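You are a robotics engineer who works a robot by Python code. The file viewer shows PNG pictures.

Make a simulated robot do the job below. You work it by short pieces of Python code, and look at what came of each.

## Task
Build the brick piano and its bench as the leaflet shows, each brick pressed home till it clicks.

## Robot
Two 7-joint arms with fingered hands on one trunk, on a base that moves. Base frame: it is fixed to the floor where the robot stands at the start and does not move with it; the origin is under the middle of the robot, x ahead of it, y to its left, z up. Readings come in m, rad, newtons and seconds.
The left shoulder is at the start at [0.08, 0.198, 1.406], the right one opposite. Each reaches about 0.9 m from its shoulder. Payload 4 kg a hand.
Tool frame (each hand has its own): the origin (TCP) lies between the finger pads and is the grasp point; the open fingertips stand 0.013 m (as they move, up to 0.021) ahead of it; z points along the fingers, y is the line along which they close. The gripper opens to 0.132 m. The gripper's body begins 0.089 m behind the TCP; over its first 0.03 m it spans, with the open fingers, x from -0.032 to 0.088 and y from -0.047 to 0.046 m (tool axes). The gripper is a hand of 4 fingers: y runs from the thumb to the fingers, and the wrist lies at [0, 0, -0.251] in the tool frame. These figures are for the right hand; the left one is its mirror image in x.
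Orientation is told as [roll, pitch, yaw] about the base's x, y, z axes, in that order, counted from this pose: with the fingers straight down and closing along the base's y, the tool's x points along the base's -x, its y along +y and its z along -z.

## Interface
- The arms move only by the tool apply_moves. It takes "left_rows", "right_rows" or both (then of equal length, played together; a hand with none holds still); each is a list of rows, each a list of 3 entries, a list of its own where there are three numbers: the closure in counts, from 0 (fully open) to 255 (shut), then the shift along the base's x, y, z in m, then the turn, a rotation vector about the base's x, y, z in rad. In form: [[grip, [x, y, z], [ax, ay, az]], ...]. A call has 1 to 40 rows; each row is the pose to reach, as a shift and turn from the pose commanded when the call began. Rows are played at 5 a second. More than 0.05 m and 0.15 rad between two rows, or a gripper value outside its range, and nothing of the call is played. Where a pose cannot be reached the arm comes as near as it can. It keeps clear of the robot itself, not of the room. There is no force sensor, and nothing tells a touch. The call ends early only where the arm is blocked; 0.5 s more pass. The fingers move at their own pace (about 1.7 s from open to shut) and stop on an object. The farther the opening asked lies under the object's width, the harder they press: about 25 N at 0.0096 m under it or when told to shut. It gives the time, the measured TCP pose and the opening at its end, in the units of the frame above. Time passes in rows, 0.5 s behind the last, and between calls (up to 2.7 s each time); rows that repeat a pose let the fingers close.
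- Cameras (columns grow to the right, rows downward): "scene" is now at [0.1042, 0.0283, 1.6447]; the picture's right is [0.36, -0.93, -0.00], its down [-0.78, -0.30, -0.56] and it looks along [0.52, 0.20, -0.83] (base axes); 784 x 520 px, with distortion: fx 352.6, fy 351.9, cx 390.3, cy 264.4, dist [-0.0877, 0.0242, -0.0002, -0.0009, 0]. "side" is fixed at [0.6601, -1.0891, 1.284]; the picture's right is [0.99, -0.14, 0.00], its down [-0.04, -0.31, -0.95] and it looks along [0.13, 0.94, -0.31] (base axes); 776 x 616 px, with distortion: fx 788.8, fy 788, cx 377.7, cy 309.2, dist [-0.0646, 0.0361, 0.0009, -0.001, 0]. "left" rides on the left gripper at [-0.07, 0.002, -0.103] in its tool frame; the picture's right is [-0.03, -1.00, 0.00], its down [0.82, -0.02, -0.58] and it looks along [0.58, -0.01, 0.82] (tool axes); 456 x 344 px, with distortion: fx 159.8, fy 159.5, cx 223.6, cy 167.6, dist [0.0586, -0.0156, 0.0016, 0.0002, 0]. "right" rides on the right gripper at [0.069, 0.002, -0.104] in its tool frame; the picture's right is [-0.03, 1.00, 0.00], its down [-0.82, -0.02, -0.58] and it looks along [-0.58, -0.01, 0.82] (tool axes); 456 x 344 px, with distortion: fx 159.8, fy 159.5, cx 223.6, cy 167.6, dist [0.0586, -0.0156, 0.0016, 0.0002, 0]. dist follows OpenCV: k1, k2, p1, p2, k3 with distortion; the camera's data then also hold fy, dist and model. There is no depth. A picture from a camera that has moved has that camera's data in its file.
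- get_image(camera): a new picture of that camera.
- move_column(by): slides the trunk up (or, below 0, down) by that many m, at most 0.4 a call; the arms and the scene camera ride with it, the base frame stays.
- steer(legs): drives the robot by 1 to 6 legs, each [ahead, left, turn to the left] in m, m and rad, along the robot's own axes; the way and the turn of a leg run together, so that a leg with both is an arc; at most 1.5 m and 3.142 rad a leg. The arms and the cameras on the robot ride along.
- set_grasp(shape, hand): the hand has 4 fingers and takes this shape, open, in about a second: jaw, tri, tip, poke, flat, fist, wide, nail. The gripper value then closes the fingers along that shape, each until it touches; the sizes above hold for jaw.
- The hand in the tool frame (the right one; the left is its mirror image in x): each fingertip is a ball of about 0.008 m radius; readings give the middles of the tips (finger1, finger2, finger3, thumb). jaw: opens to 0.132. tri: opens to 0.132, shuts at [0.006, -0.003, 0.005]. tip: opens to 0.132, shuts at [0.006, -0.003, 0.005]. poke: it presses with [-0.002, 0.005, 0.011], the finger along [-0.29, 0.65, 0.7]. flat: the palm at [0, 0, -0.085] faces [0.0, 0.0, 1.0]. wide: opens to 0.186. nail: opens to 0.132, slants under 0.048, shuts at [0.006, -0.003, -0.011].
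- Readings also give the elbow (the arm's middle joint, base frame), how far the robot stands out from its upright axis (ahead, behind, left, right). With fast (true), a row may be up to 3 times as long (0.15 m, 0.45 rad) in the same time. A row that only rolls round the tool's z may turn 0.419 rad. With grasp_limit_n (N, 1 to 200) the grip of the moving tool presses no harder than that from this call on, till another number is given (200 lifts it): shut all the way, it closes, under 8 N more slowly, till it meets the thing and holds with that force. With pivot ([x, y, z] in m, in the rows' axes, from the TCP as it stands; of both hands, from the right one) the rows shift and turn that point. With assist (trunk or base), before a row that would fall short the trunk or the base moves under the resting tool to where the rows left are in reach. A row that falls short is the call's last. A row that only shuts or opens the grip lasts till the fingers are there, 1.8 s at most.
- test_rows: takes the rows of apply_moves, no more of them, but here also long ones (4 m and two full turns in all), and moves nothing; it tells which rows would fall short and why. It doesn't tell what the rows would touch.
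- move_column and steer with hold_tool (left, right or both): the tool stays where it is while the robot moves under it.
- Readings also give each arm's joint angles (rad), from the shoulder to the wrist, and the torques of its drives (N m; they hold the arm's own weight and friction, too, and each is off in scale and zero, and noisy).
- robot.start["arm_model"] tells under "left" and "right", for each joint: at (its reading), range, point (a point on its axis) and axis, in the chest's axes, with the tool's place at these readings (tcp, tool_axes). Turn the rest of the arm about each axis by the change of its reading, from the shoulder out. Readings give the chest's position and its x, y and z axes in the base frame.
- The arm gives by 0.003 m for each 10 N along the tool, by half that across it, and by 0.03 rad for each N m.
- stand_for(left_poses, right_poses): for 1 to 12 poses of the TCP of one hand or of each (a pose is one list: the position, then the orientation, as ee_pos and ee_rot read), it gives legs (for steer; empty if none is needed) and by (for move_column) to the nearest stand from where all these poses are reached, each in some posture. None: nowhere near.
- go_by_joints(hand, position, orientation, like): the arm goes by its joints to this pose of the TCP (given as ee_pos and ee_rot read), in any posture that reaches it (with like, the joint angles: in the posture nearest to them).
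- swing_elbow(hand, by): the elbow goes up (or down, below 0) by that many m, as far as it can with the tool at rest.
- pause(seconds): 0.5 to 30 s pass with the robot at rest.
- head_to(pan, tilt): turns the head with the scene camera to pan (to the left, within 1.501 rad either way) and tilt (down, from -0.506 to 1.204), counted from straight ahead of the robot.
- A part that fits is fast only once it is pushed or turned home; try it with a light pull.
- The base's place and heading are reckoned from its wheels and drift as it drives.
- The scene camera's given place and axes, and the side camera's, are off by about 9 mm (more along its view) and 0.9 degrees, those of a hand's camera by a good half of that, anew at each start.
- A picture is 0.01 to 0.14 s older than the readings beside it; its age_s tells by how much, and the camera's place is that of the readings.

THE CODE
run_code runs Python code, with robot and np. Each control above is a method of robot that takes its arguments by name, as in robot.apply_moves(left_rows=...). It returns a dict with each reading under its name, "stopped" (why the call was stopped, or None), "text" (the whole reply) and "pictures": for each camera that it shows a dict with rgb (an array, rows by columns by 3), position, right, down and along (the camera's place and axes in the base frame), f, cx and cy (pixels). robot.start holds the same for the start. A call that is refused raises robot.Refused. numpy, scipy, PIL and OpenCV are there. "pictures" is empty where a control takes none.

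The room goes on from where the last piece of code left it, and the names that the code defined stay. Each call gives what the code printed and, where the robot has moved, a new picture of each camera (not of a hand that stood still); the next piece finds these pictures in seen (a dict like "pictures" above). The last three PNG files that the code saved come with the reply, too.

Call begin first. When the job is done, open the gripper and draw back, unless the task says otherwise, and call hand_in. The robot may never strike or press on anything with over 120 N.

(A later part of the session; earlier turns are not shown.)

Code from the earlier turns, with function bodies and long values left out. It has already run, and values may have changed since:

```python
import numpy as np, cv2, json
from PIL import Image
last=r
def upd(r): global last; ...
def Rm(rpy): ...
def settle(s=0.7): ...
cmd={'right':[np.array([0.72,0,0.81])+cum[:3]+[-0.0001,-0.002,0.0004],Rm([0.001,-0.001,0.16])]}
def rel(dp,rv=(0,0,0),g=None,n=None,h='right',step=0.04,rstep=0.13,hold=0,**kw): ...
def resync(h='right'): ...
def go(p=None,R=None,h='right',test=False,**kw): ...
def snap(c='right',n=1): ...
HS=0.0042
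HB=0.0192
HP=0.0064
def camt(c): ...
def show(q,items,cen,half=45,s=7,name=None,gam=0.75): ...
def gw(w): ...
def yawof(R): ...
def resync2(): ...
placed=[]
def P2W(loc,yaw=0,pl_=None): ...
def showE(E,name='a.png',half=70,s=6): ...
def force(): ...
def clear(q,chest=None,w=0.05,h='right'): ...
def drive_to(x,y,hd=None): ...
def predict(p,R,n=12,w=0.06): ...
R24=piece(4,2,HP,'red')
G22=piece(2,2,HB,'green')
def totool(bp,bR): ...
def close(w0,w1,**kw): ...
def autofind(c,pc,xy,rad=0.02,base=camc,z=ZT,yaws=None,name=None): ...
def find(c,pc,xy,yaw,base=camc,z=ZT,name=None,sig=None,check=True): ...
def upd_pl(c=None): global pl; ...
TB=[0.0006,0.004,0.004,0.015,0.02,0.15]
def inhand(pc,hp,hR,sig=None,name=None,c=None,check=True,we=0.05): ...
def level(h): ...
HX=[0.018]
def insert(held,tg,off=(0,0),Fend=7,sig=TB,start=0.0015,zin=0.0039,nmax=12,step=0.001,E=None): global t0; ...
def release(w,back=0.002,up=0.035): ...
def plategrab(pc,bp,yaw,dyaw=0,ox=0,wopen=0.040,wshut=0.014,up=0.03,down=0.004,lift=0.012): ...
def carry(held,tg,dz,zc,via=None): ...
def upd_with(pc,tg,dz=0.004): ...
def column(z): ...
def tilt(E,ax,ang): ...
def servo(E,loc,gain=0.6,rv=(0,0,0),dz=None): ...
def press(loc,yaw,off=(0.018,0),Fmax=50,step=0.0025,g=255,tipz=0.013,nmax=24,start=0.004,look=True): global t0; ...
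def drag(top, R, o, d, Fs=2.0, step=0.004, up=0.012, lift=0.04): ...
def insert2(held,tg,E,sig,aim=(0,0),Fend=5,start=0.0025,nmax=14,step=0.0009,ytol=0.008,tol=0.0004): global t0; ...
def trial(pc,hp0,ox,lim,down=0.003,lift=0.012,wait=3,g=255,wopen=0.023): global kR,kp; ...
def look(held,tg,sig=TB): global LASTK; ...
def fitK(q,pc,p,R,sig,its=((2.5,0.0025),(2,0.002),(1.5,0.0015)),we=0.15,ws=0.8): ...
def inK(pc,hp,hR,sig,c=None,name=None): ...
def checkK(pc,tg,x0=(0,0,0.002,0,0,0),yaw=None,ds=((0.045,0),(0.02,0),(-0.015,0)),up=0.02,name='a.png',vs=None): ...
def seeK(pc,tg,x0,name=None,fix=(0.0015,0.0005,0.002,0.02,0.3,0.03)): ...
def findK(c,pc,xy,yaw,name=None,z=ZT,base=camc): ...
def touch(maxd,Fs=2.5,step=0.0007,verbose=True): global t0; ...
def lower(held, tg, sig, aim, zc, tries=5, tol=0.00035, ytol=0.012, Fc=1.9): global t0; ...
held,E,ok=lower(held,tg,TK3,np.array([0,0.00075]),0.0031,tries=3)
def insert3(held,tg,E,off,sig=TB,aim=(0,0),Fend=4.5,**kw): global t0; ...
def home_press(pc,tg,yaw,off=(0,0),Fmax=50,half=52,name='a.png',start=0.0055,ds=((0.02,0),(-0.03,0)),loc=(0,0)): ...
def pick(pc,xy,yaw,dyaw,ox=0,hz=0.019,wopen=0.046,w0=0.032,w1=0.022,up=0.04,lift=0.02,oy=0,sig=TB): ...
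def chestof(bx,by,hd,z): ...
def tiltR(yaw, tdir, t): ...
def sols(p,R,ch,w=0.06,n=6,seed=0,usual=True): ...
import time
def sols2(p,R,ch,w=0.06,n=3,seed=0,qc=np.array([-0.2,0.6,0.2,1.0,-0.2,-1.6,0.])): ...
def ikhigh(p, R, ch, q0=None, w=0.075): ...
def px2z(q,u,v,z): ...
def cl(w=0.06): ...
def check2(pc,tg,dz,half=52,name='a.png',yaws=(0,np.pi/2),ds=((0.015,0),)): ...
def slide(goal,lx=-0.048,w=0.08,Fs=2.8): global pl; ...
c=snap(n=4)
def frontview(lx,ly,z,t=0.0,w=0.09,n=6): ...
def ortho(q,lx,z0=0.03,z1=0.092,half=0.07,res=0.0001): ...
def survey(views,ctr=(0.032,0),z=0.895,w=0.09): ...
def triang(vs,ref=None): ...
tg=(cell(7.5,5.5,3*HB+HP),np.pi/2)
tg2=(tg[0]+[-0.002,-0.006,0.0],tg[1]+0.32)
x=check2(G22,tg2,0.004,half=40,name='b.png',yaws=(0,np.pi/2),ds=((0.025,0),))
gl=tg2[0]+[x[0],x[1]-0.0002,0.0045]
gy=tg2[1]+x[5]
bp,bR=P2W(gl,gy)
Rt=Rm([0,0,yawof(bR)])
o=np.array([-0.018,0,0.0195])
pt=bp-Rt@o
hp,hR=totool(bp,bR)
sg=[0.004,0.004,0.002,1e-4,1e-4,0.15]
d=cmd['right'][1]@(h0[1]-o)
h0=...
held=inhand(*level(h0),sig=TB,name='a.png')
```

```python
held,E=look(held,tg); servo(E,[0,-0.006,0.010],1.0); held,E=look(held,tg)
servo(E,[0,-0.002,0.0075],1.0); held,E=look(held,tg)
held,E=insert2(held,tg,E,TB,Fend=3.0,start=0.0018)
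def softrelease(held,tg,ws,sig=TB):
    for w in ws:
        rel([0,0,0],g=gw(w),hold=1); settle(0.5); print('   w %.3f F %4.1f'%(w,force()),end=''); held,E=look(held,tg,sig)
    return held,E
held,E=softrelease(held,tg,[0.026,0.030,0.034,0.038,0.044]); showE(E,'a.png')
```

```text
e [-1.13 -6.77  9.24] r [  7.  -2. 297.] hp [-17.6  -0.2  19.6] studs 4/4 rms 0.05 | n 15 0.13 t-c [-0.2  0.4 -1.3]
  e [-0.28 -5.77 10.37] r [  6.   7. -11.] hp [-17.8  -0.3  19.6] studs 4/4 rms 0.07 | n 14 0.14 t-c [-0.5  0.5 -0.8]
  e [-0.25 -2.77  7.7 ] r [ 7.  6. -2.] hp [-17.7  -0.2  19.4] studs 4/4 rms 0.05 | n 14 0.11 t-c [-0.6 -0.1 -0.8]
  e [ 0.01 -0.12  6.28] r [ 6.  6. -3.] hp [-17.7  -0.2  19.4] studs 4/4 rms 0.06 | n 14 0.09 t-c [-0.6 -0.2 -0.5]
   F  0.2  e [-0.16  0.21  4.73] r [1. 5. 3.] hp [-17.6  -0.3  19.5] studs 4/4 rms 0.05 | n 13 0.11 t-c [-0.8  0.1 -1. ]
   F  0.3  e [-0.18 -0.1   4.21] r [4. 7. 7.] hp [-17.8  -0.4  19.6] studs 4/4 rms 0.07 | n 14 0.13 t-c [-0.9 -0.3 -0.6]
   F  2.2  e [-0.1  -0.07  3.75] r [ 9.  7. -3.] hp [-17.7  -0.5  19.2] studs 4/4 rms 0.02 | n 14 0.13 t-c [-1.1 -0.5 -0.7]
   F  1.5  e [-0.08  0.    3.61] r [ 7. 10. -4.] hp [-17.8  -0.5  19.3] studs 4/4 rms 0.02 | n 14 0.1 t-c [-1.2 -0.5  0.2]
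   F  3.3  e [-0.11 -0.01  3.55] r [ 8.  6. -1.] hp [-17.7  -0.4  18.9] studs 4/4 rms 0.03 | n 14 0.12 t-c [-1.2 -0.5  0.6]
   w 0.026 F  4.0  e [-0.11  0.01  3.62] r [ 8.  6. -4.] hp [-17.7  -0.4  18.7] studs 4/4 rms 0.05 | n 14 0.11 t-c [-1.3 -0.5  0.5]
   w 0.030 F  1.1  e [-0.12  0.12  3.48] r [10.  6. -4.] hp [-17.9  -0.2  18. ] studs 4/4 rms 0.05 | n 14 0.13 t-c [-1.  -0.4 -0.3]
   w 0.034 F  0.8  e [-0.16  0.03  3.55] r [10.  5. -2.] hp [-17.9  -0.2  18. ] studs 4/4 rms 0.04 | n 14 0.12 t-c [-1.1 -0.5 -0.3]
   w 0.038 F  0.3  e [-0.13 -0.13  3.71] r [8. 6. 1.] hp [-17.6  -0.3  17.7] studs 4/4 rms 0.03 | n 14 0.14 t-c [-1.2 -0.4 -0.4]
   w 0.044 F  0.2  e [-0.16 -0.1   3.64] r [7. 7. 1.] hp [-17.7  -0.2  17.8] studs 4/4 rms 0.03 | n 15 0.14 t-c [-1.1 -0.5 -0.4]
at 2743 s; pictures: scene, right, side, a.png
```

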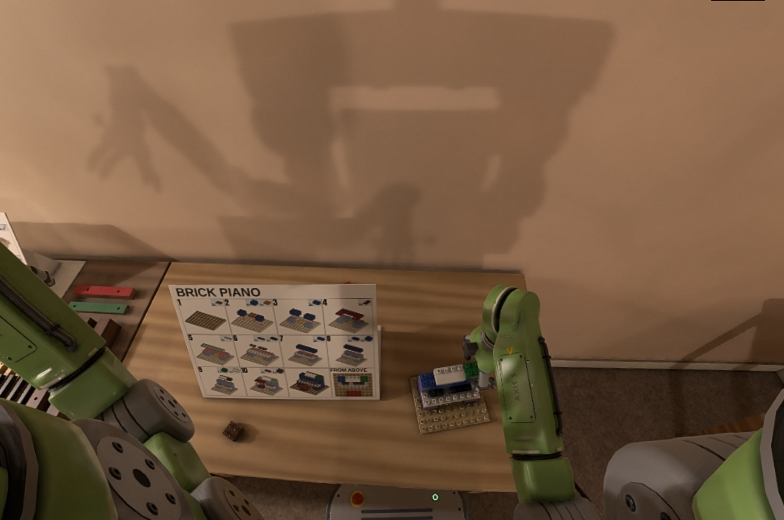

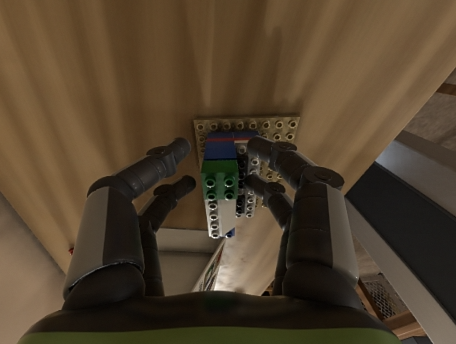

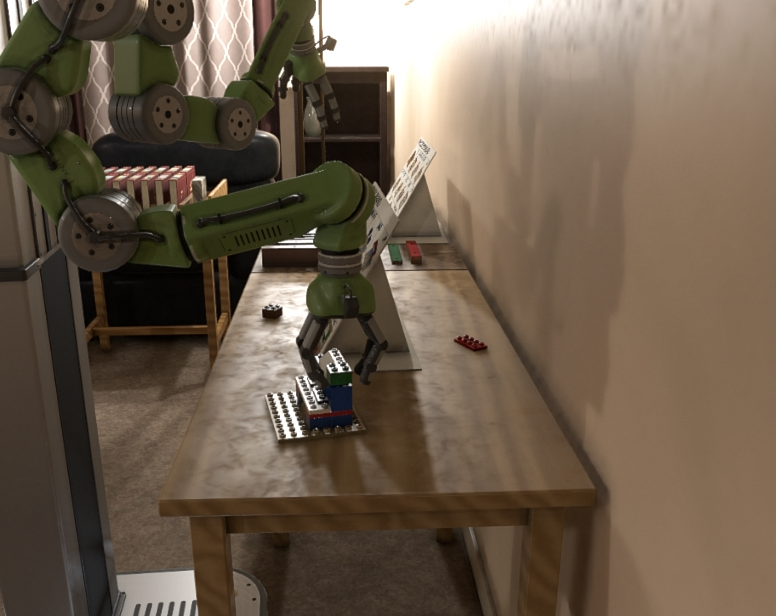

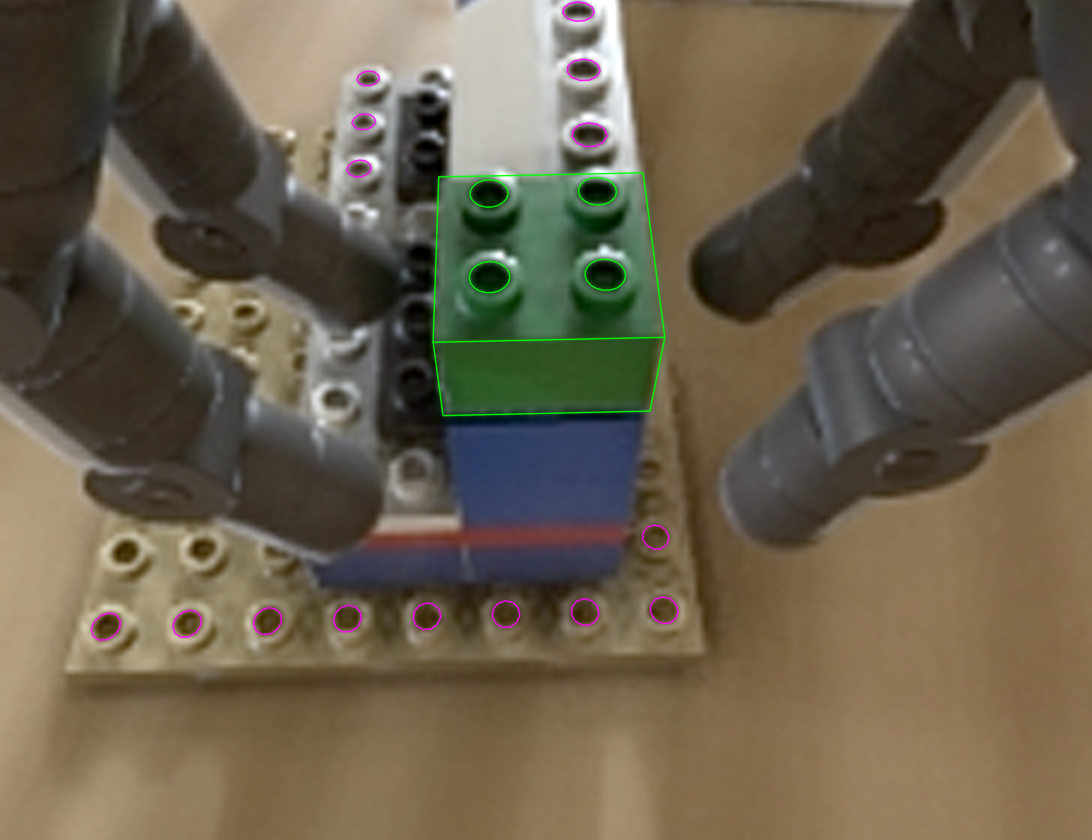

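```python
rel([0,0,0.045],step=0.009); rel([0,0,0],g=gw(0.06),hold=1)
x=check2(G22,tg,0.0035,half=40,name='b.png',yaws=(np.pi/2,0),ds=((0.025,0),))
assert np.abs(x[:2]).max()<0.0008 and x[2]<0.0048 and np.abs(x[3:]).max()<0.03
upd_with(G22,tg,0.0035)
placed.append((G22,)+tg)
press(tg[0]+[0,0,HB+HS],0,off=(0.018,0),Fmax=36,start=0.0055); rel([0,0,0.036],step=0.012)
rel([0,0,0.008],g=gw(0.06),hold=1); settle(0.5); upd_pl()
x=check2(G22,tg,0.001,half=40,yaws=(0,np.pi/2),ds=((0.025,0),))
```

```text
INSPECT mm [-0.38  0.35  3.09] top [ 0.04 -0.09] mrad [18.6 18.   3.9] [(96, 4)] 0.022 loc [(25, 0.12)]
INSPECT mm [-0.14  0.21  3.34] top [ 0.11 -0.12] mrad [14.  10.8  2.3] [(97, 4)] 0.027 loc [(37, 0.14)]
INSPECT mm [-0.27  0.23  3.36] top [ 0.07 -0.15] mrad [16.4 14.7  3.1] [(96, 4), (97, 4)] 0.025 loc [(25, 0.12), (37, 0.14)]
  plate shift [-0.1  0.4  1. ] 1.9 37 0.14
 press offset [-0.5  0.2  9.9] 43 0.26
 (5N 3.9|0.2,-0.4) (8N 2.6|0.5,-1.2) (14N 2.2|0.9,-1.2) (14N -0.7|0.8,-1.2) (19N -0.7|0.8,-1.2) (29N -0.9|0.9,-1.3) (34N -1.2|0.9,-1.2) (40N -1.3|1.0,-1.2)
  plate shift [0.7 0.9 0.7] 2.2 50 0.16
INSPECT mm [ 0.22  0.4  -0.08] top [0.07 0.14] mrad [11.  -6.  -3.8] [(95, 4)] 0.017 loc [(37, 0.14)]
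INSPECT mm [-0.38 -0.28  0.85] top [-0.14 -0.39] mrad [ 4.4 10.  -5.4] [(96, 4)] 0.016 loc [(26, 0.11)]
INSPECT mm [-0.08  0.37 -0.09] top [-0.01  0.05] mrad [13.5  2.8 -4.9] [(96, 4), (95, 4)] 0.036 loc [(37, 0.14), (26, 0.11)]
at 2773 s; pictures: scene, right, side, b.png, a.png
```

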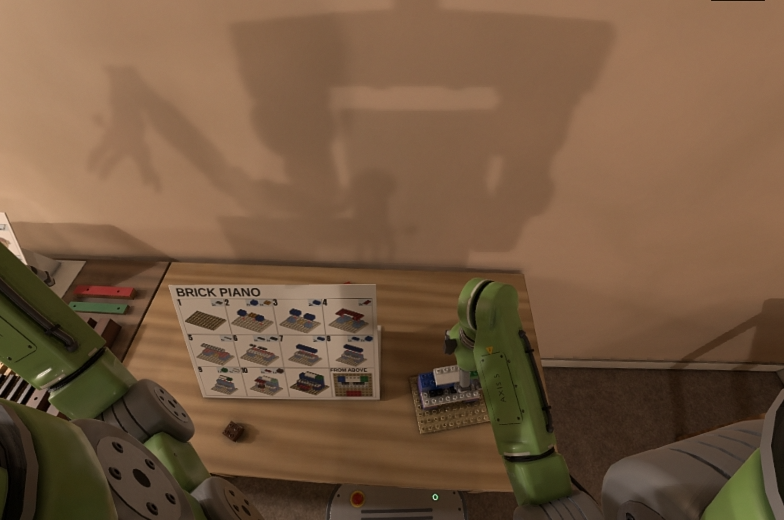

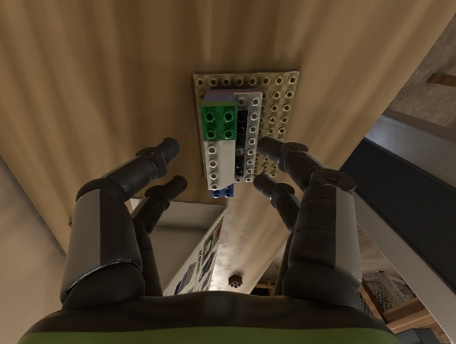

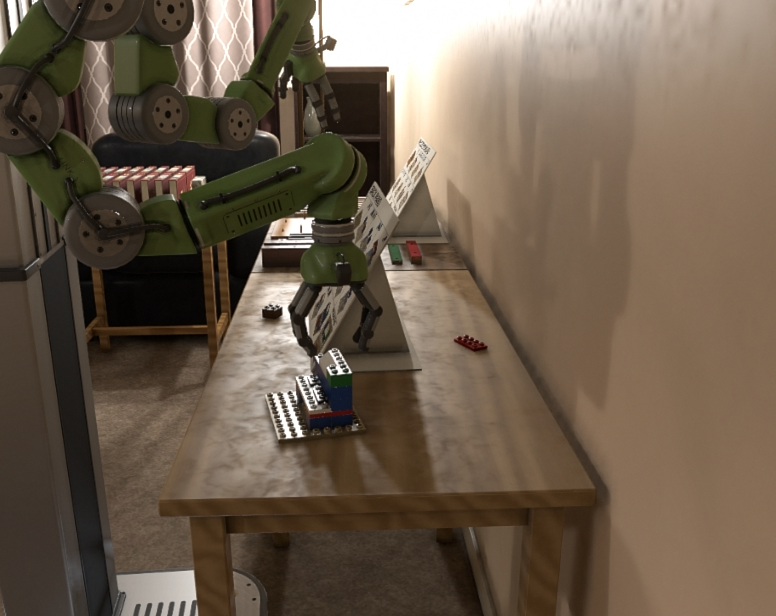

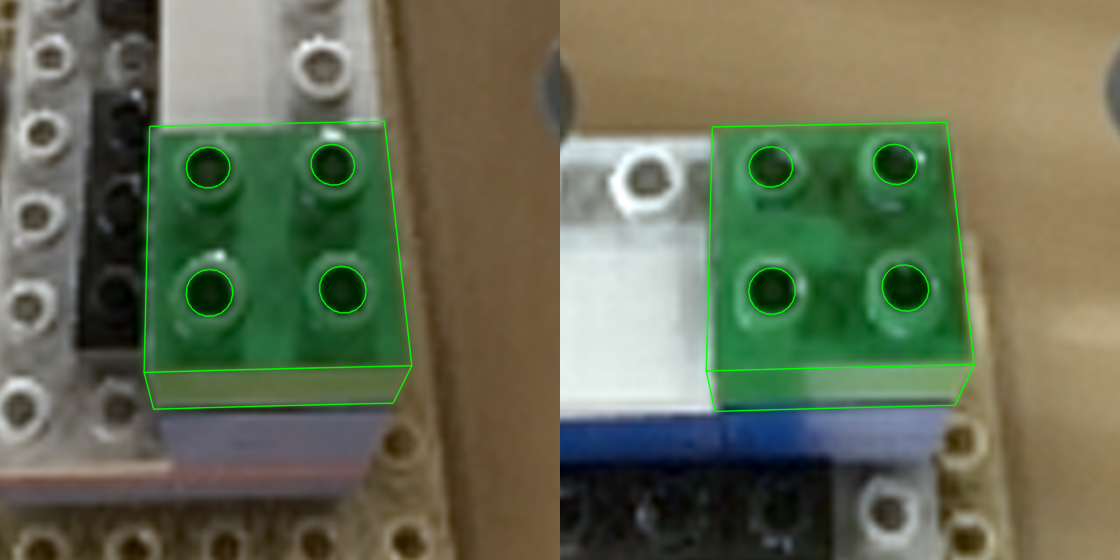

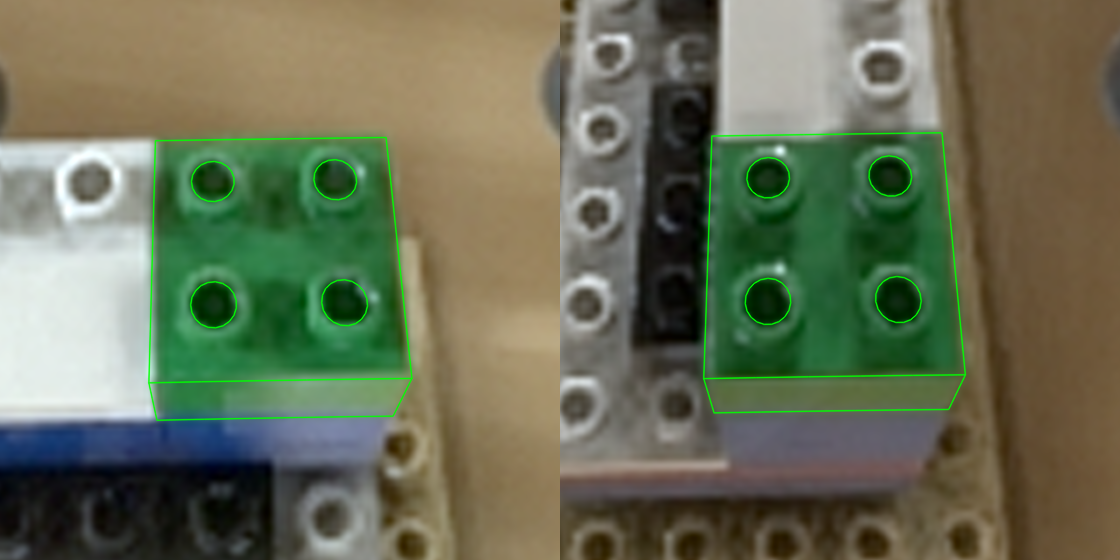

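```python
go([0.74,0.0,0.90],[0,0,1.7]); t_=time.time()
for nm,zt,yaw,w in [('nail',0.755,-1.16+np.pi,0.06)]:
  for by in (0.15,0.22,0.35):
    for bx in (0.46,0.48,0.50,0.52,0.54,0.56):
        o=ikhigh(np.array([1.022,0.272,zt]),Rm([0,0,yaw]),chestof(bx,by,0,1.43),q0=np.array([-0.5,0.7,0,0,2.7,1.3,1.9-yaw]),w=w)
        if o: print(nm,by,bx,[(float(round(q[3],2)),float(round(c_[0],3))) for c_,q in o][::2], round(o[0][0][1],3),np.round(o[0][1],2))
print(time.time()-t_)
```

```text
nail 0.22 0.52 [(0.26, 0.032), (0.46, 0.026)] 0.027 [-0.53  0.79 -0.08  0.26  2.83  1.14 -0.19]
nail 0.22 0.54 [(0.06, 0.034), (0.26, 0.022), (0.46, 0.012), (0.66, 0.005)] 0.027 [-0.55  0.54  0.36  0.06  2.84  1.13 -0.16]
nail 0.22 0.56 [(0.06, 0.031), (0.26, 0.019), (0.46, 0.008), (0.66, -0.0), (0.86, -0.006)] 0.027 [-0.58  0.37  0.56  0.06  2.82  1.17 -0.15]
nail 0.35 0.48 [(0.06, 0.027), (0.26, 0.015), (0.46, 0.006), (0.66, -0.0)] 0.027 [-0.25  0.6   0.28  0.06  2.84  1.11 -0.46]
nail 0.35 0.5 [(0.06, 0.022), (0.26, 0.011), (0.46, 0.0), (0.66, -0.008), (0.86, -0.013)] 0.027 [-0.26  0.39  0.54  0.06  2.82  1.16 -0.47]
nail 0.35 0.52 [(0.06, 0.019), (0.26, 0.008), (0.46, -0.002), (0.66, -0.012), (0.86, -0.019), (1.06, -0.021)] 0.027 [-0.27  0.23  0.72  0.06  2.82  1.19 -0.46]
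nail 0.35 0.54 [(0.06, 0.018), (0.26, 0.008), (0.46, -0.003), (0.66, -0.013), (0.86, -0.021), (1.06, -0.026)] 0.027 [-0.29  0.1   0.86  0.06  2.81  1.2  -0.45]
nail 0.35 0.56 [(0.06, 0.018), (0.26, 0.008), (0.46, -0.003), (0.66, -0.013), (0.86, -0.022), (1.06, -0.029), (1.26, -0.031)] 0.027 [-0.3  -0.01  0.98  0.06  2.81  1.2  -0.44]
11.120103597640991
at 2774 s; pictures: scene, right, side
```

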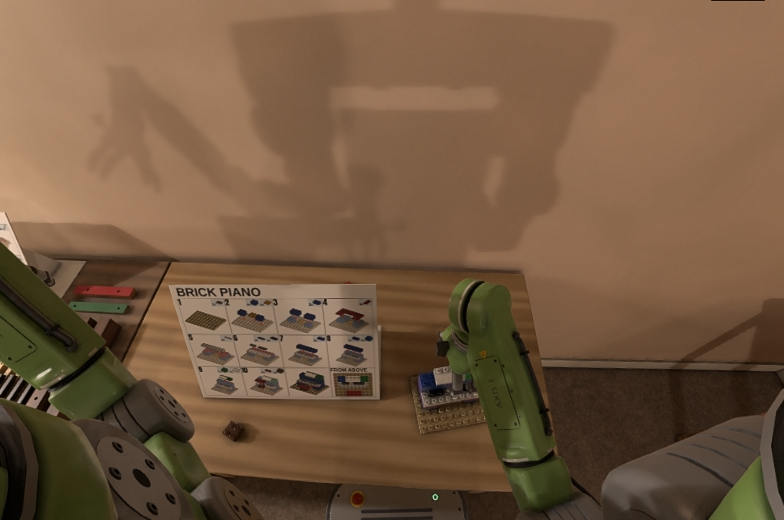

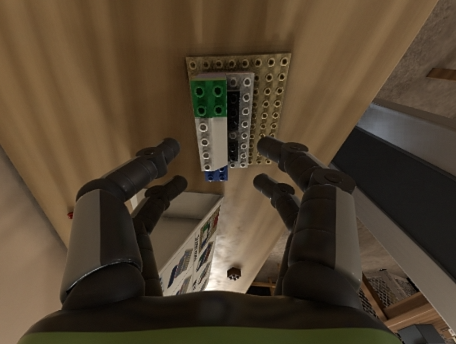

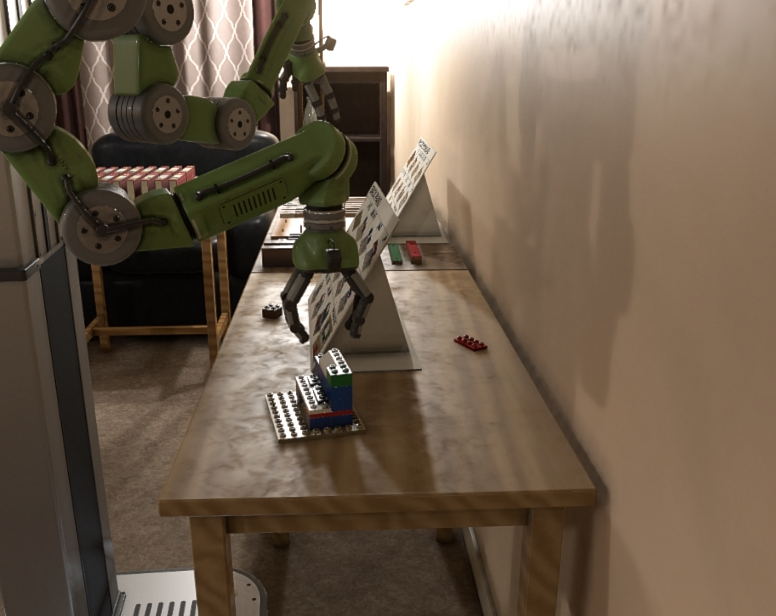

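```python
t_=time.time()
PATH=[(1.038,0.279,0.41),(1.036,0.22,0.3),(1.03,0.16,0.2),(1.02,0.10,0.1),(1.0,0.04,0.1)]
for bx,by in [(0.47,0.35),(0.48,0.35),(0.47,0.40),(0.46,0.40),(0.48,0.30),(0.49,0.30)]:
    s=''
    for x_,y_,yw_ in PATH:
        o=ikhigh(np.array([x_,y_,0.781]),Rm([0,0,yw_]),chestof(bx,by,0,1.431),q0=np.array([0,0.7,0,0,2.7,1.3,1.2]),w=0.016)
        s+=' | '+(' '.join('%.2f:%.3f'%(q[3],c_[0]) for c_,q in o[:5:2])+' w%.3f'%o[0][0][1] if o else 'none')
    print(bx,by,s)
print(time.time()-t_)
```

```text
0.47 0.35  | 0.06:0.055 0.26:0.041 0.46:0.031 w0.027 | 0.06:0.046 0.26:0.034 0.46:0.023 w0.022 | 0.06:0.039 0.26:0.029 0.46:0.018 w0.021 | 0.06:0.043 0.26:0.033 0.46:0.025 w0.025 | 0.06:0.065 0.26:0.057 0.46:0.051 w0.039
0.48 0.35  | 0.06:0.049 0.26:0.037 0.46:0.026 w0.027 | 0.06:0.043 0.26:0.031 0.46:0.020 w0.022 | 0.06:0.038 0.26:0.027 0.46:0.016 w0.021 | 0.06:0.041 0.26:0.032 0.46:0.024 w0.025 | 0.06:0.063 0.26:0.056 0.46:0.050 w0.039
0.47 0.4  | 0.06:0.048 0.26:0.035 0.46:0.025 w0.027 | 0.06:0.044 0.26:0.032 0.46:0.021 w0.022 | 0.06:0.040 0.26:0.029 0.46:0.019 w0.021 | 0.06:0.041 0.26:0.030 0.46:0.021 w0.025 | 0.06:0.059 0.26:0.050 0.46:0.042 w0.039
0.46 0.4  | 0.06:0.054 0.26:0.040 0.46:0.030 w0.027 | 0.06:0.047 0.26:0.035 0.46:0.025 w0.022 | 0.06:0.043 0.26:0.032 0.46:0.022 w0.021 | 0.06:0.044 0.26:0.033 0.46:0.024 w0.025 | 0.06:0.062 0.26:0.053 0.46:0.045 w0.039
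0.48 0.3  | 0.16:0.056 0.36:0.042 0.56:0.038 w0.027 | 0.06:0.047 0.26:0.035 0.46:0.024 w0.022 | 0.06:0.039 0.26:0.028 0.46:0.018 w0.021 | 0.06:0.047 0.26:0.039 0.46:0.031 w0.025 | 0.06:0.072 0.26:0.066 0.46:0.061 w0.039
0.49 0.3  | 0.06:0.054 0.26:0.041 0.46:0.031 w0.027 | 0.06:0.044 0.26:0.032 0.46:0.021 w0.022 | 0.06:0.037 0.26:0.027 0.46:0.016 w0.021 | 0.06:0.046 0.26:0.038 0.46:0.031 w0.025 | 0.06:0.072 0.26:0.066 0.46:0.061 w0.039
13.073651552200317
at 2774 s; pictures: none, as the robot has not moved
```

```python
go([0.80,-0.01,0.90],[0,0,0.15],g=gw(0.016)); column(1.428)
bx,by,_=last['robot x, y, heading']; go([bx+0.525,by-0.12,0.865],step=0.03); cl(0.016)
r=robot.swing_elbow(hand='right',by=0.05); upd(r); settle(); resync(); cl(0.016); print(cmd['right'][0])
q=np.array(last['right_joint angles']); z=last['chest position'][2]
cs=np.array([clear(q,chestof(bx+(0.48-bx)*s,by+(0.17-by)*s,0,z),w=0.016) for s in np.linspace(0,1,5)]+[clear(q,chestof(0.48,y,0,z),w=0.016) for y in np.arange(0.17,0.34,0.02)]); print(np.round(cs.T,3))
assert cs.min()>0.033
drive_to(0.48,0.17,0); cl(0.016); drive_to(0.48,0.33,0); cl(0.016)
```

```text
chest [0.3903, 0.1262, 1.4269]
  clear [0.105 0.126] q [-0.18  0.21  0.26  1.18  2.46  2.03  0.92] chest [0.3911, 0.127, 1.4267] elbow [0.6081, -0.0452, 1.131]
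  clear [0.105 0.127] q [-0.18  0.    0.8   0.7   2.56  1.82  1.03] chest [0.3903, 0.1267, 1.4313] elbow [0.6108, -0.0469, 1.1742]
[0.9103 0.0095 0.8673]
[[0.101 0.099 0.101 0.106 0.105 0.105 0.088 0.073 0.06  0.05  0.045 0.044 0.044 0.044]
 [0.127 0.105 0.082 0.06  0.038 0.038 0.039 0.041 0.043 0.045 0.047 0.049 0.051 0.053]]
base [0.4813, 0.1723, -0.003] R [1.0064, 0.0508, 0.8678] L [0.8399, 0.7786, 1.2492]
  clear [0.107 0.037] q [-0.18  0.    0.81  0.71  2.57  1.82  1.03] chest [0.4839, 0.1698, 1.4328] elbow [0.705, -0.0045, 1.1743]
base [0.479, 0.3272, -0.0] R [1.0039, 0.2086, 0.868] L [0.8374, 0.9359, 1.2475]
  clear [0.042 0.052] q [-0.18  0.    0.8   0.7   2.57  1.82  1.03] chest [0.483, 0.3271, 1.4327] elbow [0.7, 0.1556, 1.1755]
at 2787 s; pictures: scene, right, left, side
```

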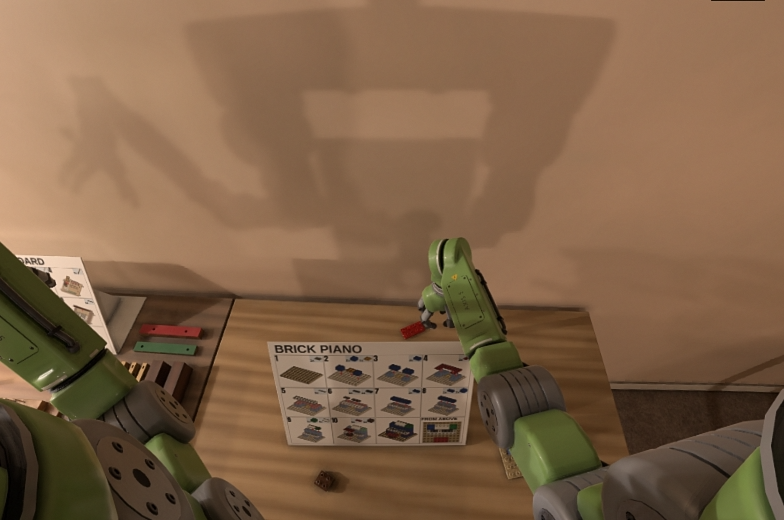

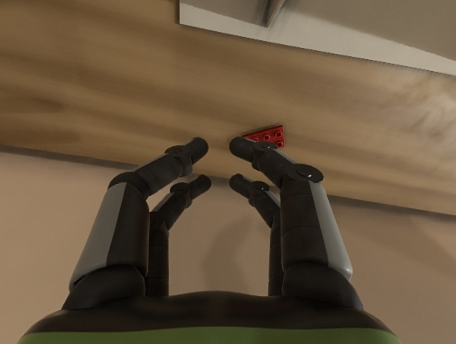

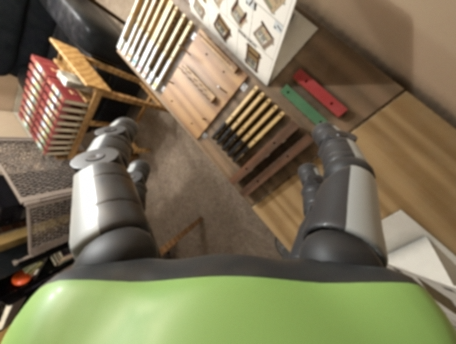

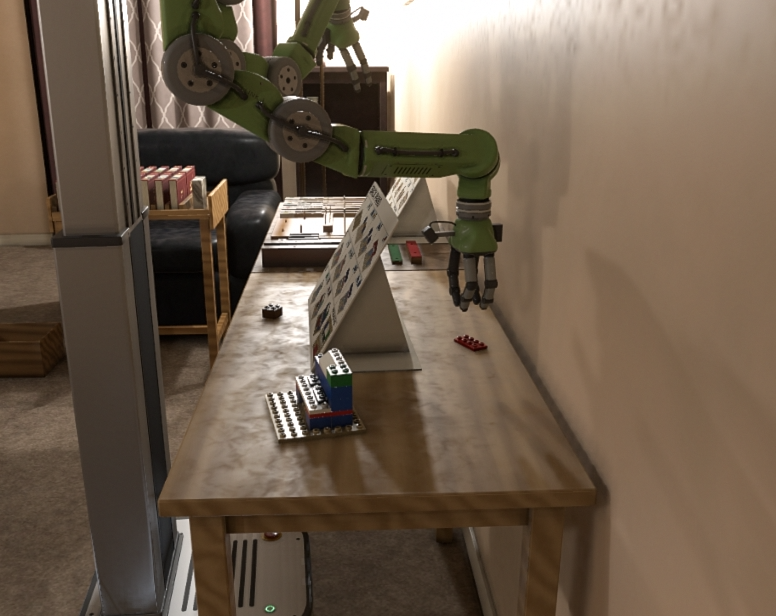

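```python
p=[1.033,0.277,0.825]; out=predict(p,[0,0,0.41],w=0.06); assert out[:,1:].min()>0.022
go(p,[0,0,0.41],g=gw(0.06),step=0.015); cl(0.06)
r=robot.swing_elbow(hand='right',by=0.04); upd(r); settle(); resync2(); cl(0.06)
rp,rR=autofind(snap(n=2),R24,(1.022,0.272),0.012,yaws=np.arange(-1.35,-1.0,0.02),name='a.png')
Rg=Rm([0,0,yawof(rR)+np.pi/2]); pg=rp+[0,0,HP+HS]-Rg@np.array([0.018,0,0.013]); print(pg); predict(pg-[0,0,0.004],Rg,w=0.016)
```

```text
predict: ik err 0.0 leaflet 0.045 (end 0.046 ) wall 0.03 q [-0.3   0.36  0.47  0.47  2.68  1.56  1.01]
  clear [0.046 0.031] q [-0.31  0.36  0.47  0.48  2.68  1.57  1.01] chest [0.4832, 0.3268, 1.4327] elbow [0.7562, 0.1903, 1.1914]
resync [-0.4  0.9  1.7] [-0.8  1.8 -6. ]
  clear [0.064 0.03 ] q [-0.31  0.37  0.69  0.13  2.74  1.41  1.07] chest [0.4832, 0.3267, 1.4327] elbow [0.7717, 0.196, 1.2239]
  auto score 0.45
  found [1.0212 0.2696 0.76  ] -1.1619 studs 8/8 rms 0.07
[1.0377 0.2767 0.7836]
  predict: ik err 0.0 leaflet 0.046 (end 0.046 ) wall 0.028 q [-0.3   0.67  0.19  0.18  2.81  1.21  1.13]
at 2792 s; pictures: scene, right, side, a.png
```

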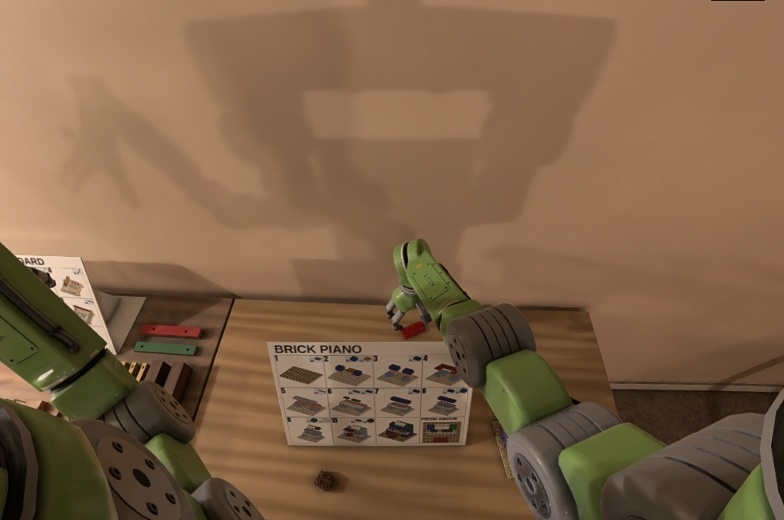

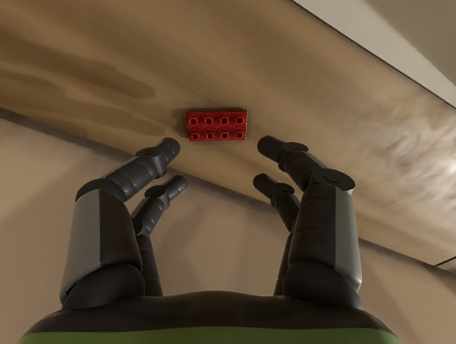

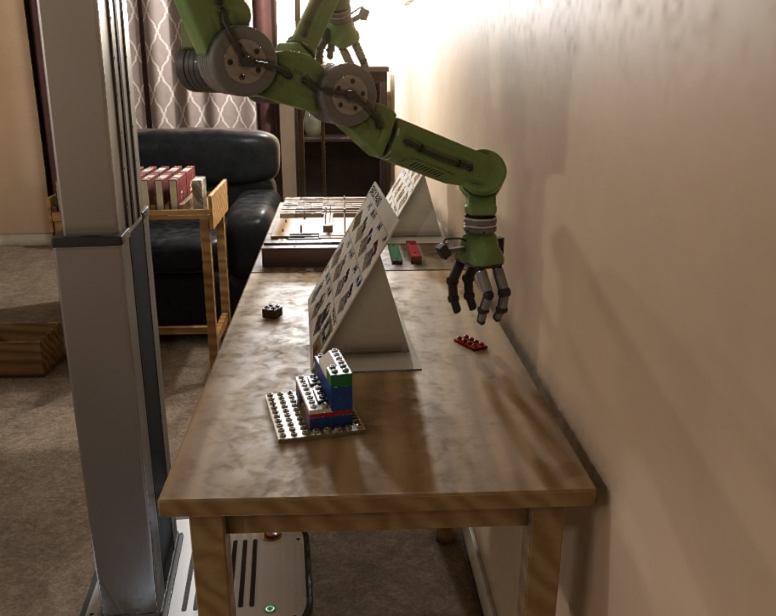

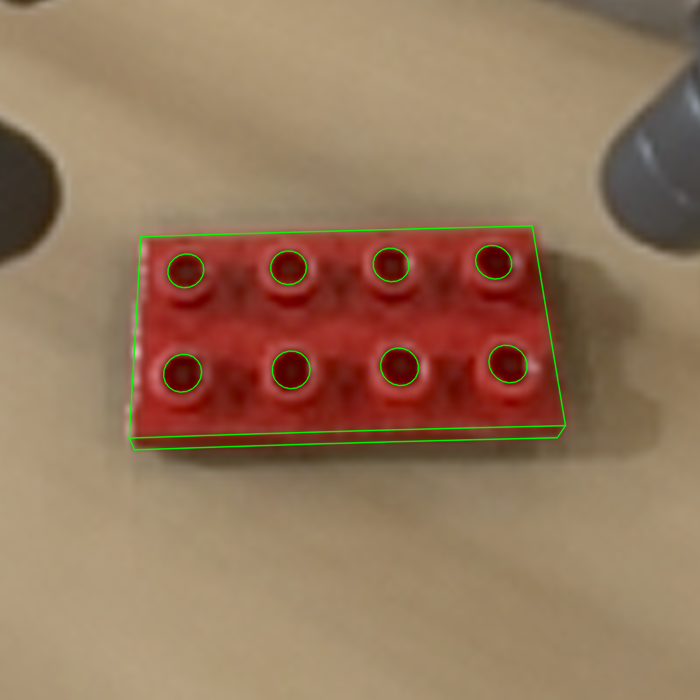

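```python
go(pg+[0,0,0.012],Rg,step=0.012); settle(0.6); rp,rR=find(snap(n=2),R24,rp,yawof(rR)); Rg=Rm([0,0,yawof(rR)+np.pi/2]); pg=rp+[0,0,HP+HS]-Rg@np.array([0.018,0,0.013])
rel([0,0,0],g=gw(0.016),hold=2); go(pg+[0,0,0.001],Rg,step=0.006); settle(0.5); cl(0.016)
ok,F=touch(0.007,2.8,step=0.001); assert ok
zt=cmd['right'][0][2]+0.0005; cl(0.016)
for x_,y_,yw_ in [(1.033,0.22,0.3),(1.026,0.16,0.2)]:
    out=predict([x_,y_,zt],[0,0,yw_],w=0.016); assert out[:,1].min()>0.024 and out[:,2].min()>0.02
    go([x_,y_,zt],[0,0,yw_],step=0.006); settle(0.5); cl(0.016); print('F',round(force(),1))
c=snap(n=2); Image.fromarray(show(camt(c),[],np.array([0.018,0,0.02]),50,7)).save('a.png')
```

```text
found [1.0208 0.2703 0.76  ] -1.1661 studs 8/8 rms 0.43
Traceback (most recent call last):
  File "code231", line 1, in <module>
    go(pg+[0,0,0.012],Rg,step=0.012); settle(0.6); rp,rR=find(snap(n=2),R24,rp,yawof(rR)); Rg=Rm([0,0,yawof(rR)+np.pi/2]); pg=rp+[0,0,HP+HS]-Rg@np.array([0.018,0,0.013])
                                                         ~~~~^^^^^^^^^^^^^^^^^^^^^^^^^^^^
  File "code60", line 18, in find
    if check and not good(): raise RuntimeError('poor fit')
                             ^^^^^^^^^^^^^^^^^^^^^^^^^^^^^^
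RuntimeError: poor fit
at 2794 s; pictures: scene, right, side, bad.png
```

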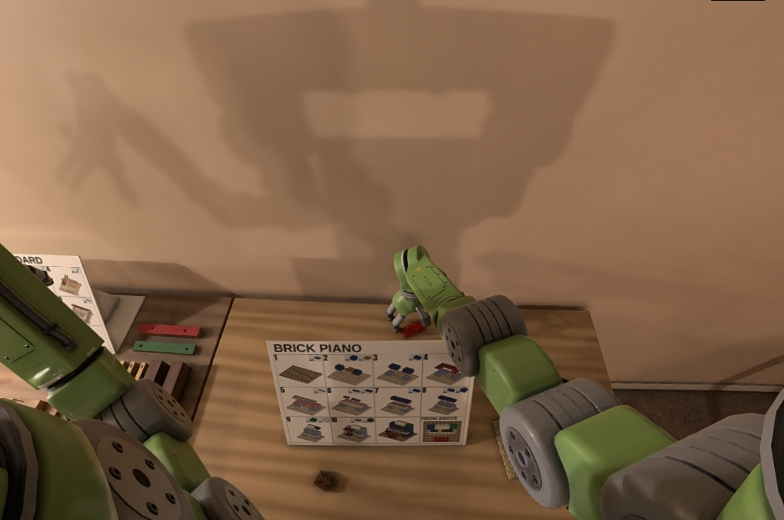

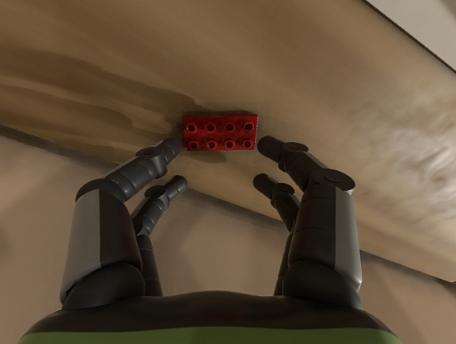

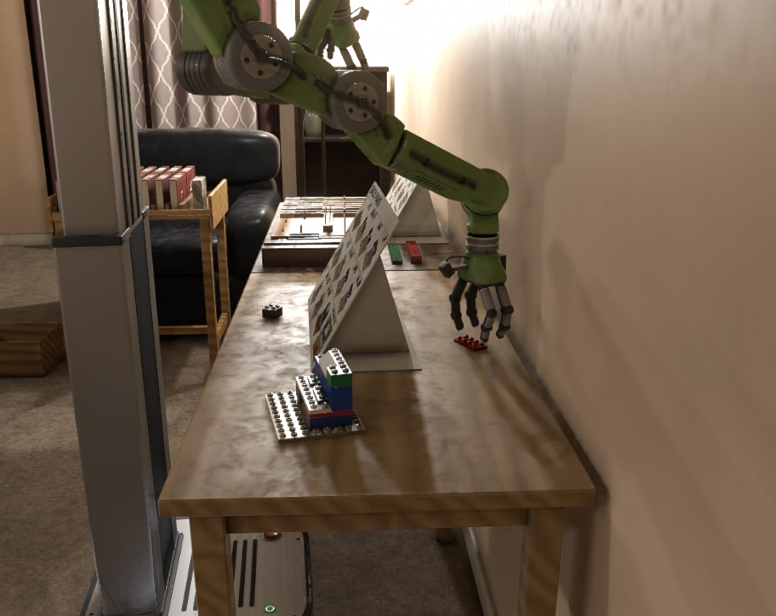

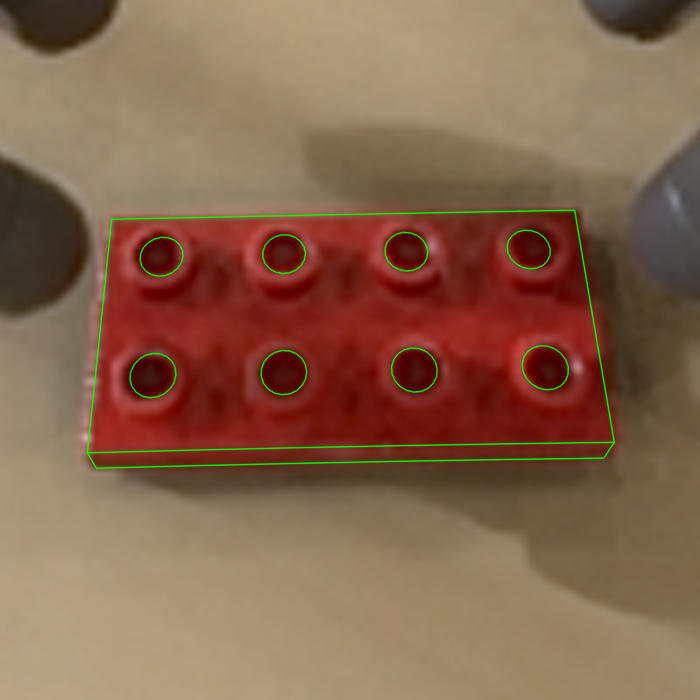

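```python
resync2(); hp,hR=totool(rp,rR); h0=inhand(R24,hp,hR,sig=[0.004,0.004,0.004,1e-4,1e-4,0.15],we=0.02); print(hp)
d=cmd['right'][1]@(h0[1]-np.array([0.018,0,0.013+HP+HS+0.001])); print(d); assert np.abs(d[:2]).max()<0.004 and d[2]>-0.014
rel([0,0,0],g=gw(0.016),hold=2); rel(d,step=0.005); settle(0.5); cl(0.016)
ok,F=touch(0.007,2.8,step=0.001); assert ok
zt=cmd['right'][0][2]+0.0005; cl(0.016)
for x_,y_,yw_ in [(1.033,0.22,0.3),(1.026,0.16,0.2)]:
    out=predict([x_,y_,zt],[0,0,yw_],w=0.016); assert out[:,1].min()>0.024 and out[:,2].min()>0.02
    go([x_,y_,zt],[0,0,yw_],step=0.006); settle(0.5); cl(0.016); print('F',round(force(),1),last['right_ee_pos'])
c=snap(n=2); Image.fromarray(show(camt(c),[],np.array([0.018,0,0.02]),50,7)).save('a.png')
```

```text
resync [ 1.6  0.9 -2.4] [-1.5 -4.   6.1]
  inhand [19.33  0.97 32.28] [   -0.      4.7 -1574.7] w 0.0596 studs 8/8 rms 0.09 t 2794.6
[0.0199 0.0001 0.0332]
[-0.0016  0.0003 -0.0077]
  clear [0.041 0.03 ] q [-0.3   0.51  0.43  0.18  2.77  1.31  1.09] chest [0.4823, 0.3264, 1.4243] elbow [0.788, 0.1969, 1.2074]
  touch [0.4, -1.8, -0.2, 0.1, -2.9, 0.8, 2.3] z 0.7785
Traceback (most recent call last):
  File "code232", line 4, in <module>
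    ok,F=touch(0.007,2.8,step=0.001); assert ok
                                             ^^
AssertionError
at 2804 s; pictures: scene, right, side
```

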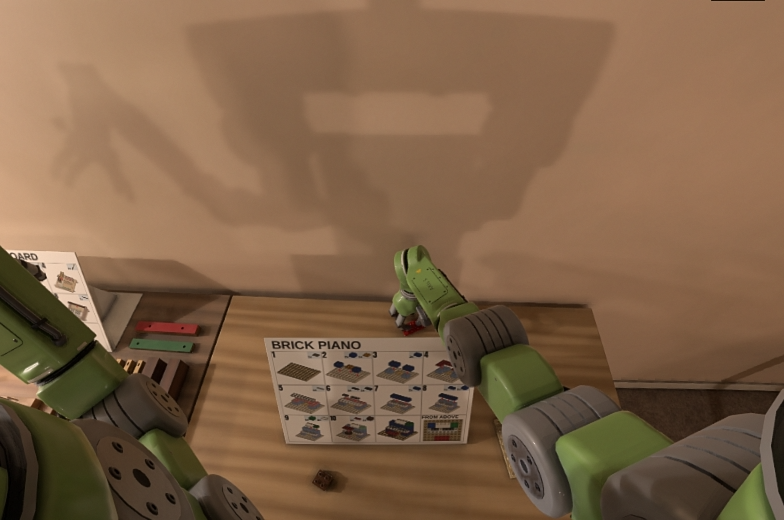

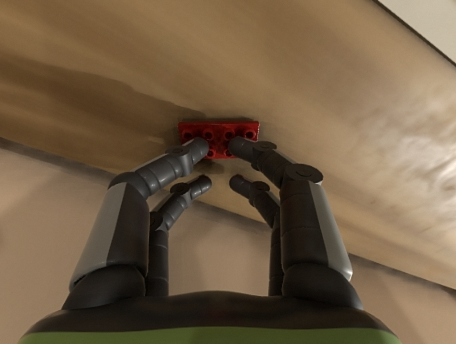

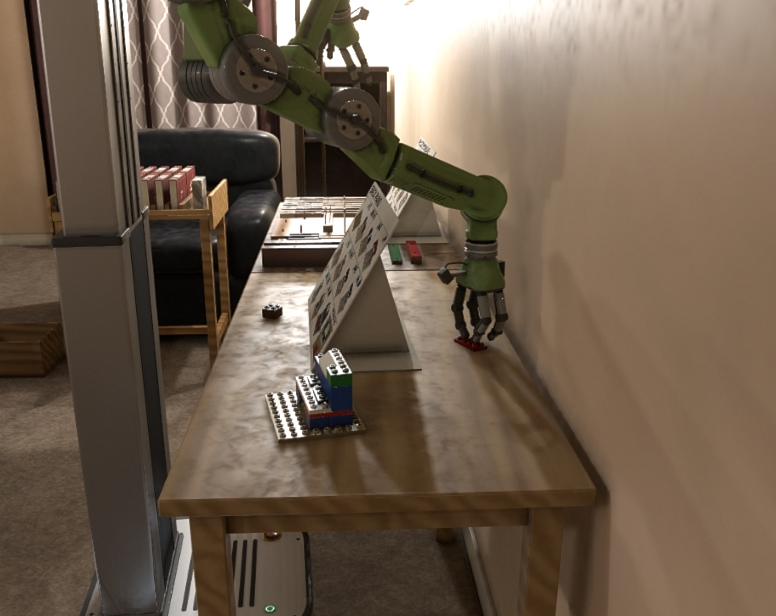

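```python
zt=cmd['right'][0][2]+0.001; cl(0.016); print(last['right_ee_pos'])
for x_,y_,yw_ in [(1.035,0.245,0.35),(1.033,0.21,0.28),(1.028,0.16,0.2)]:
    out=predict([x_,y_,zt],[0,0,yw_],w=0.016); assert out[:,1].min()>0.022 and out[:,2].min()>0.02
    go([x_,y_,zt],[0,0,yw_],step=0.006); settle(0.5); cl(0.016); print('F',round(force(),1),last['right_ee_pos'])
c=snap(n=2); Image.fromarray(show(camt(c),[],np.array([0.018,0,0.02]),50,7)).save('a.png')
```

```text
clear [0.028 0.028] q [-0.3   0.48  0.43  0.26  2.75  1.37  1.07] chest [0.4843, 0.3264, 1.4126] elbow [0.777, 0.1956, 1.1859]
[1.0368, 0.276, 0.7801]
  predict: ik err 0.0 leaflet 0.022 (end 0.022 ) wall 0.026 q [-0.24  0.39  0.5   0.28  2.75  1.39  1.07]
  clear [0.023 0.025] q [-0.24  0.39  0.51  0.29  2.74  1.41  1.05] chest [0.4842, 0.3262, 1.4126] elbow [0.7707, 0.1792, 1.1779]
F -1.0 [1.0341, 0.2432, 0.7813]
  predict: ik err 0.0 leaflet 0.018 (end 0.018 ) wall 0.024 q [-0.17  0.32  0.57  0.31  2.74  1.42  1.06]
Traceback (most recent call last):
  File "code233", line 3, in <module>
    out=predict([x_,y_,zt],[0,0,yw_],w=0.016); assert out[:,1].min()>0.022 and out[:,2].min()>0.02
                                                      ^^^^^^^^^^^^^^^^^^^^^^^^^^^^^^^^^^^^^^^^^^^^
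AssertionError
at 2806 s; pictures: scene, right, side
```

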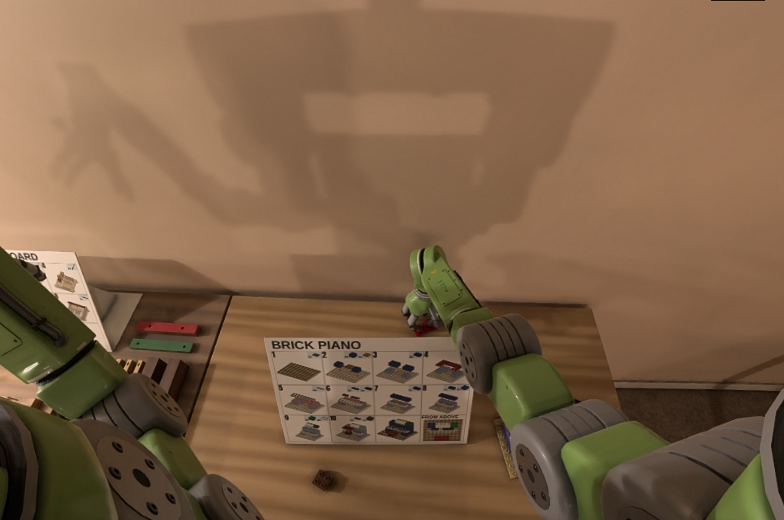

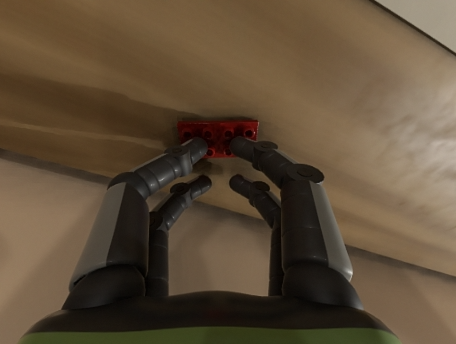

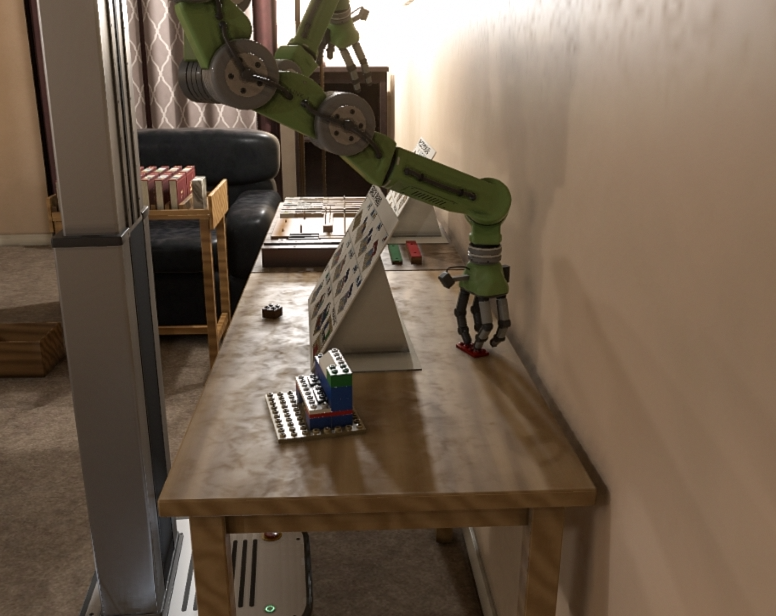

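```python
r=robot.swing_elbow(hand='right',by=0.025); upd(r); settle(); cl(0.016); print(last['right_ee_pos'])
for x_,y_,yw_ in [(1.033,0.21,0.28),(1.028,0.16,0.2),(1.02,0.10,0.1),(1.0,0.04,0.1),(0.97,0.01,0.1)]:
    out=predict([x_,y_,zt],[0,0,yw_],w=0.016); assert out[:,1].min()>0.018 and out[:,2].min()>0.02
    go([x_,y_,zt],[0,0,yw_],step=0.006); settle(0.5); cl(0.016); print('F',round(force(),1),last['right_ee_pos'])
c=snap(n=2); Image.fromarray(show(camt(c),[],np.array([0.018,0,0.02]),50,7)).save('a.png')
```

```text
clear [0.033 0.027] q [-0.24  0.44  0.49  0.19  2.78  1.32  1.08] chest [0.4828, 0.326, 1.4217] elbow [0.7836, 0.1809, 1.2003]
[1.0344, 0.2433, 0.7811]
  predict: ik err 0.0 leaflet 0.029 (end 0.029 ) wall 0.024 q [-0.17  0.38  0.55  0.2   2.77  1.33  1.09]
  clear [0.02  0.026] q [-0.17  0.32  0.58  0.31  2.74  1.42  1.05] chest [0.4823, 0.3269, 1.4148] elbow [0.7637, 0.163, 1.1793]
F -1.1 [1.031, 0.2074, 0.7819]
  predict: ik err 0.0 leaflet 0.015 (end 0.015 ) wall 0.023 q [-0.07  0.26  0.62  0.33  2.73  1.43  1.03]
Traceback (most recent call last):
  File "code234", line 3, in <module>
    out=predict([x_,y_,zt],[0,0,yw_],w=0.016); assert out[:,1].min()>0.018 and out[:,2].min()>0.02
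                                                      ^^^^^^^^^^^^^^^^^^^^^^^^^^^^^^^^^^^^^^^^^^^^
AssertionError
at 2810 s; pictures: scene, right, side
```

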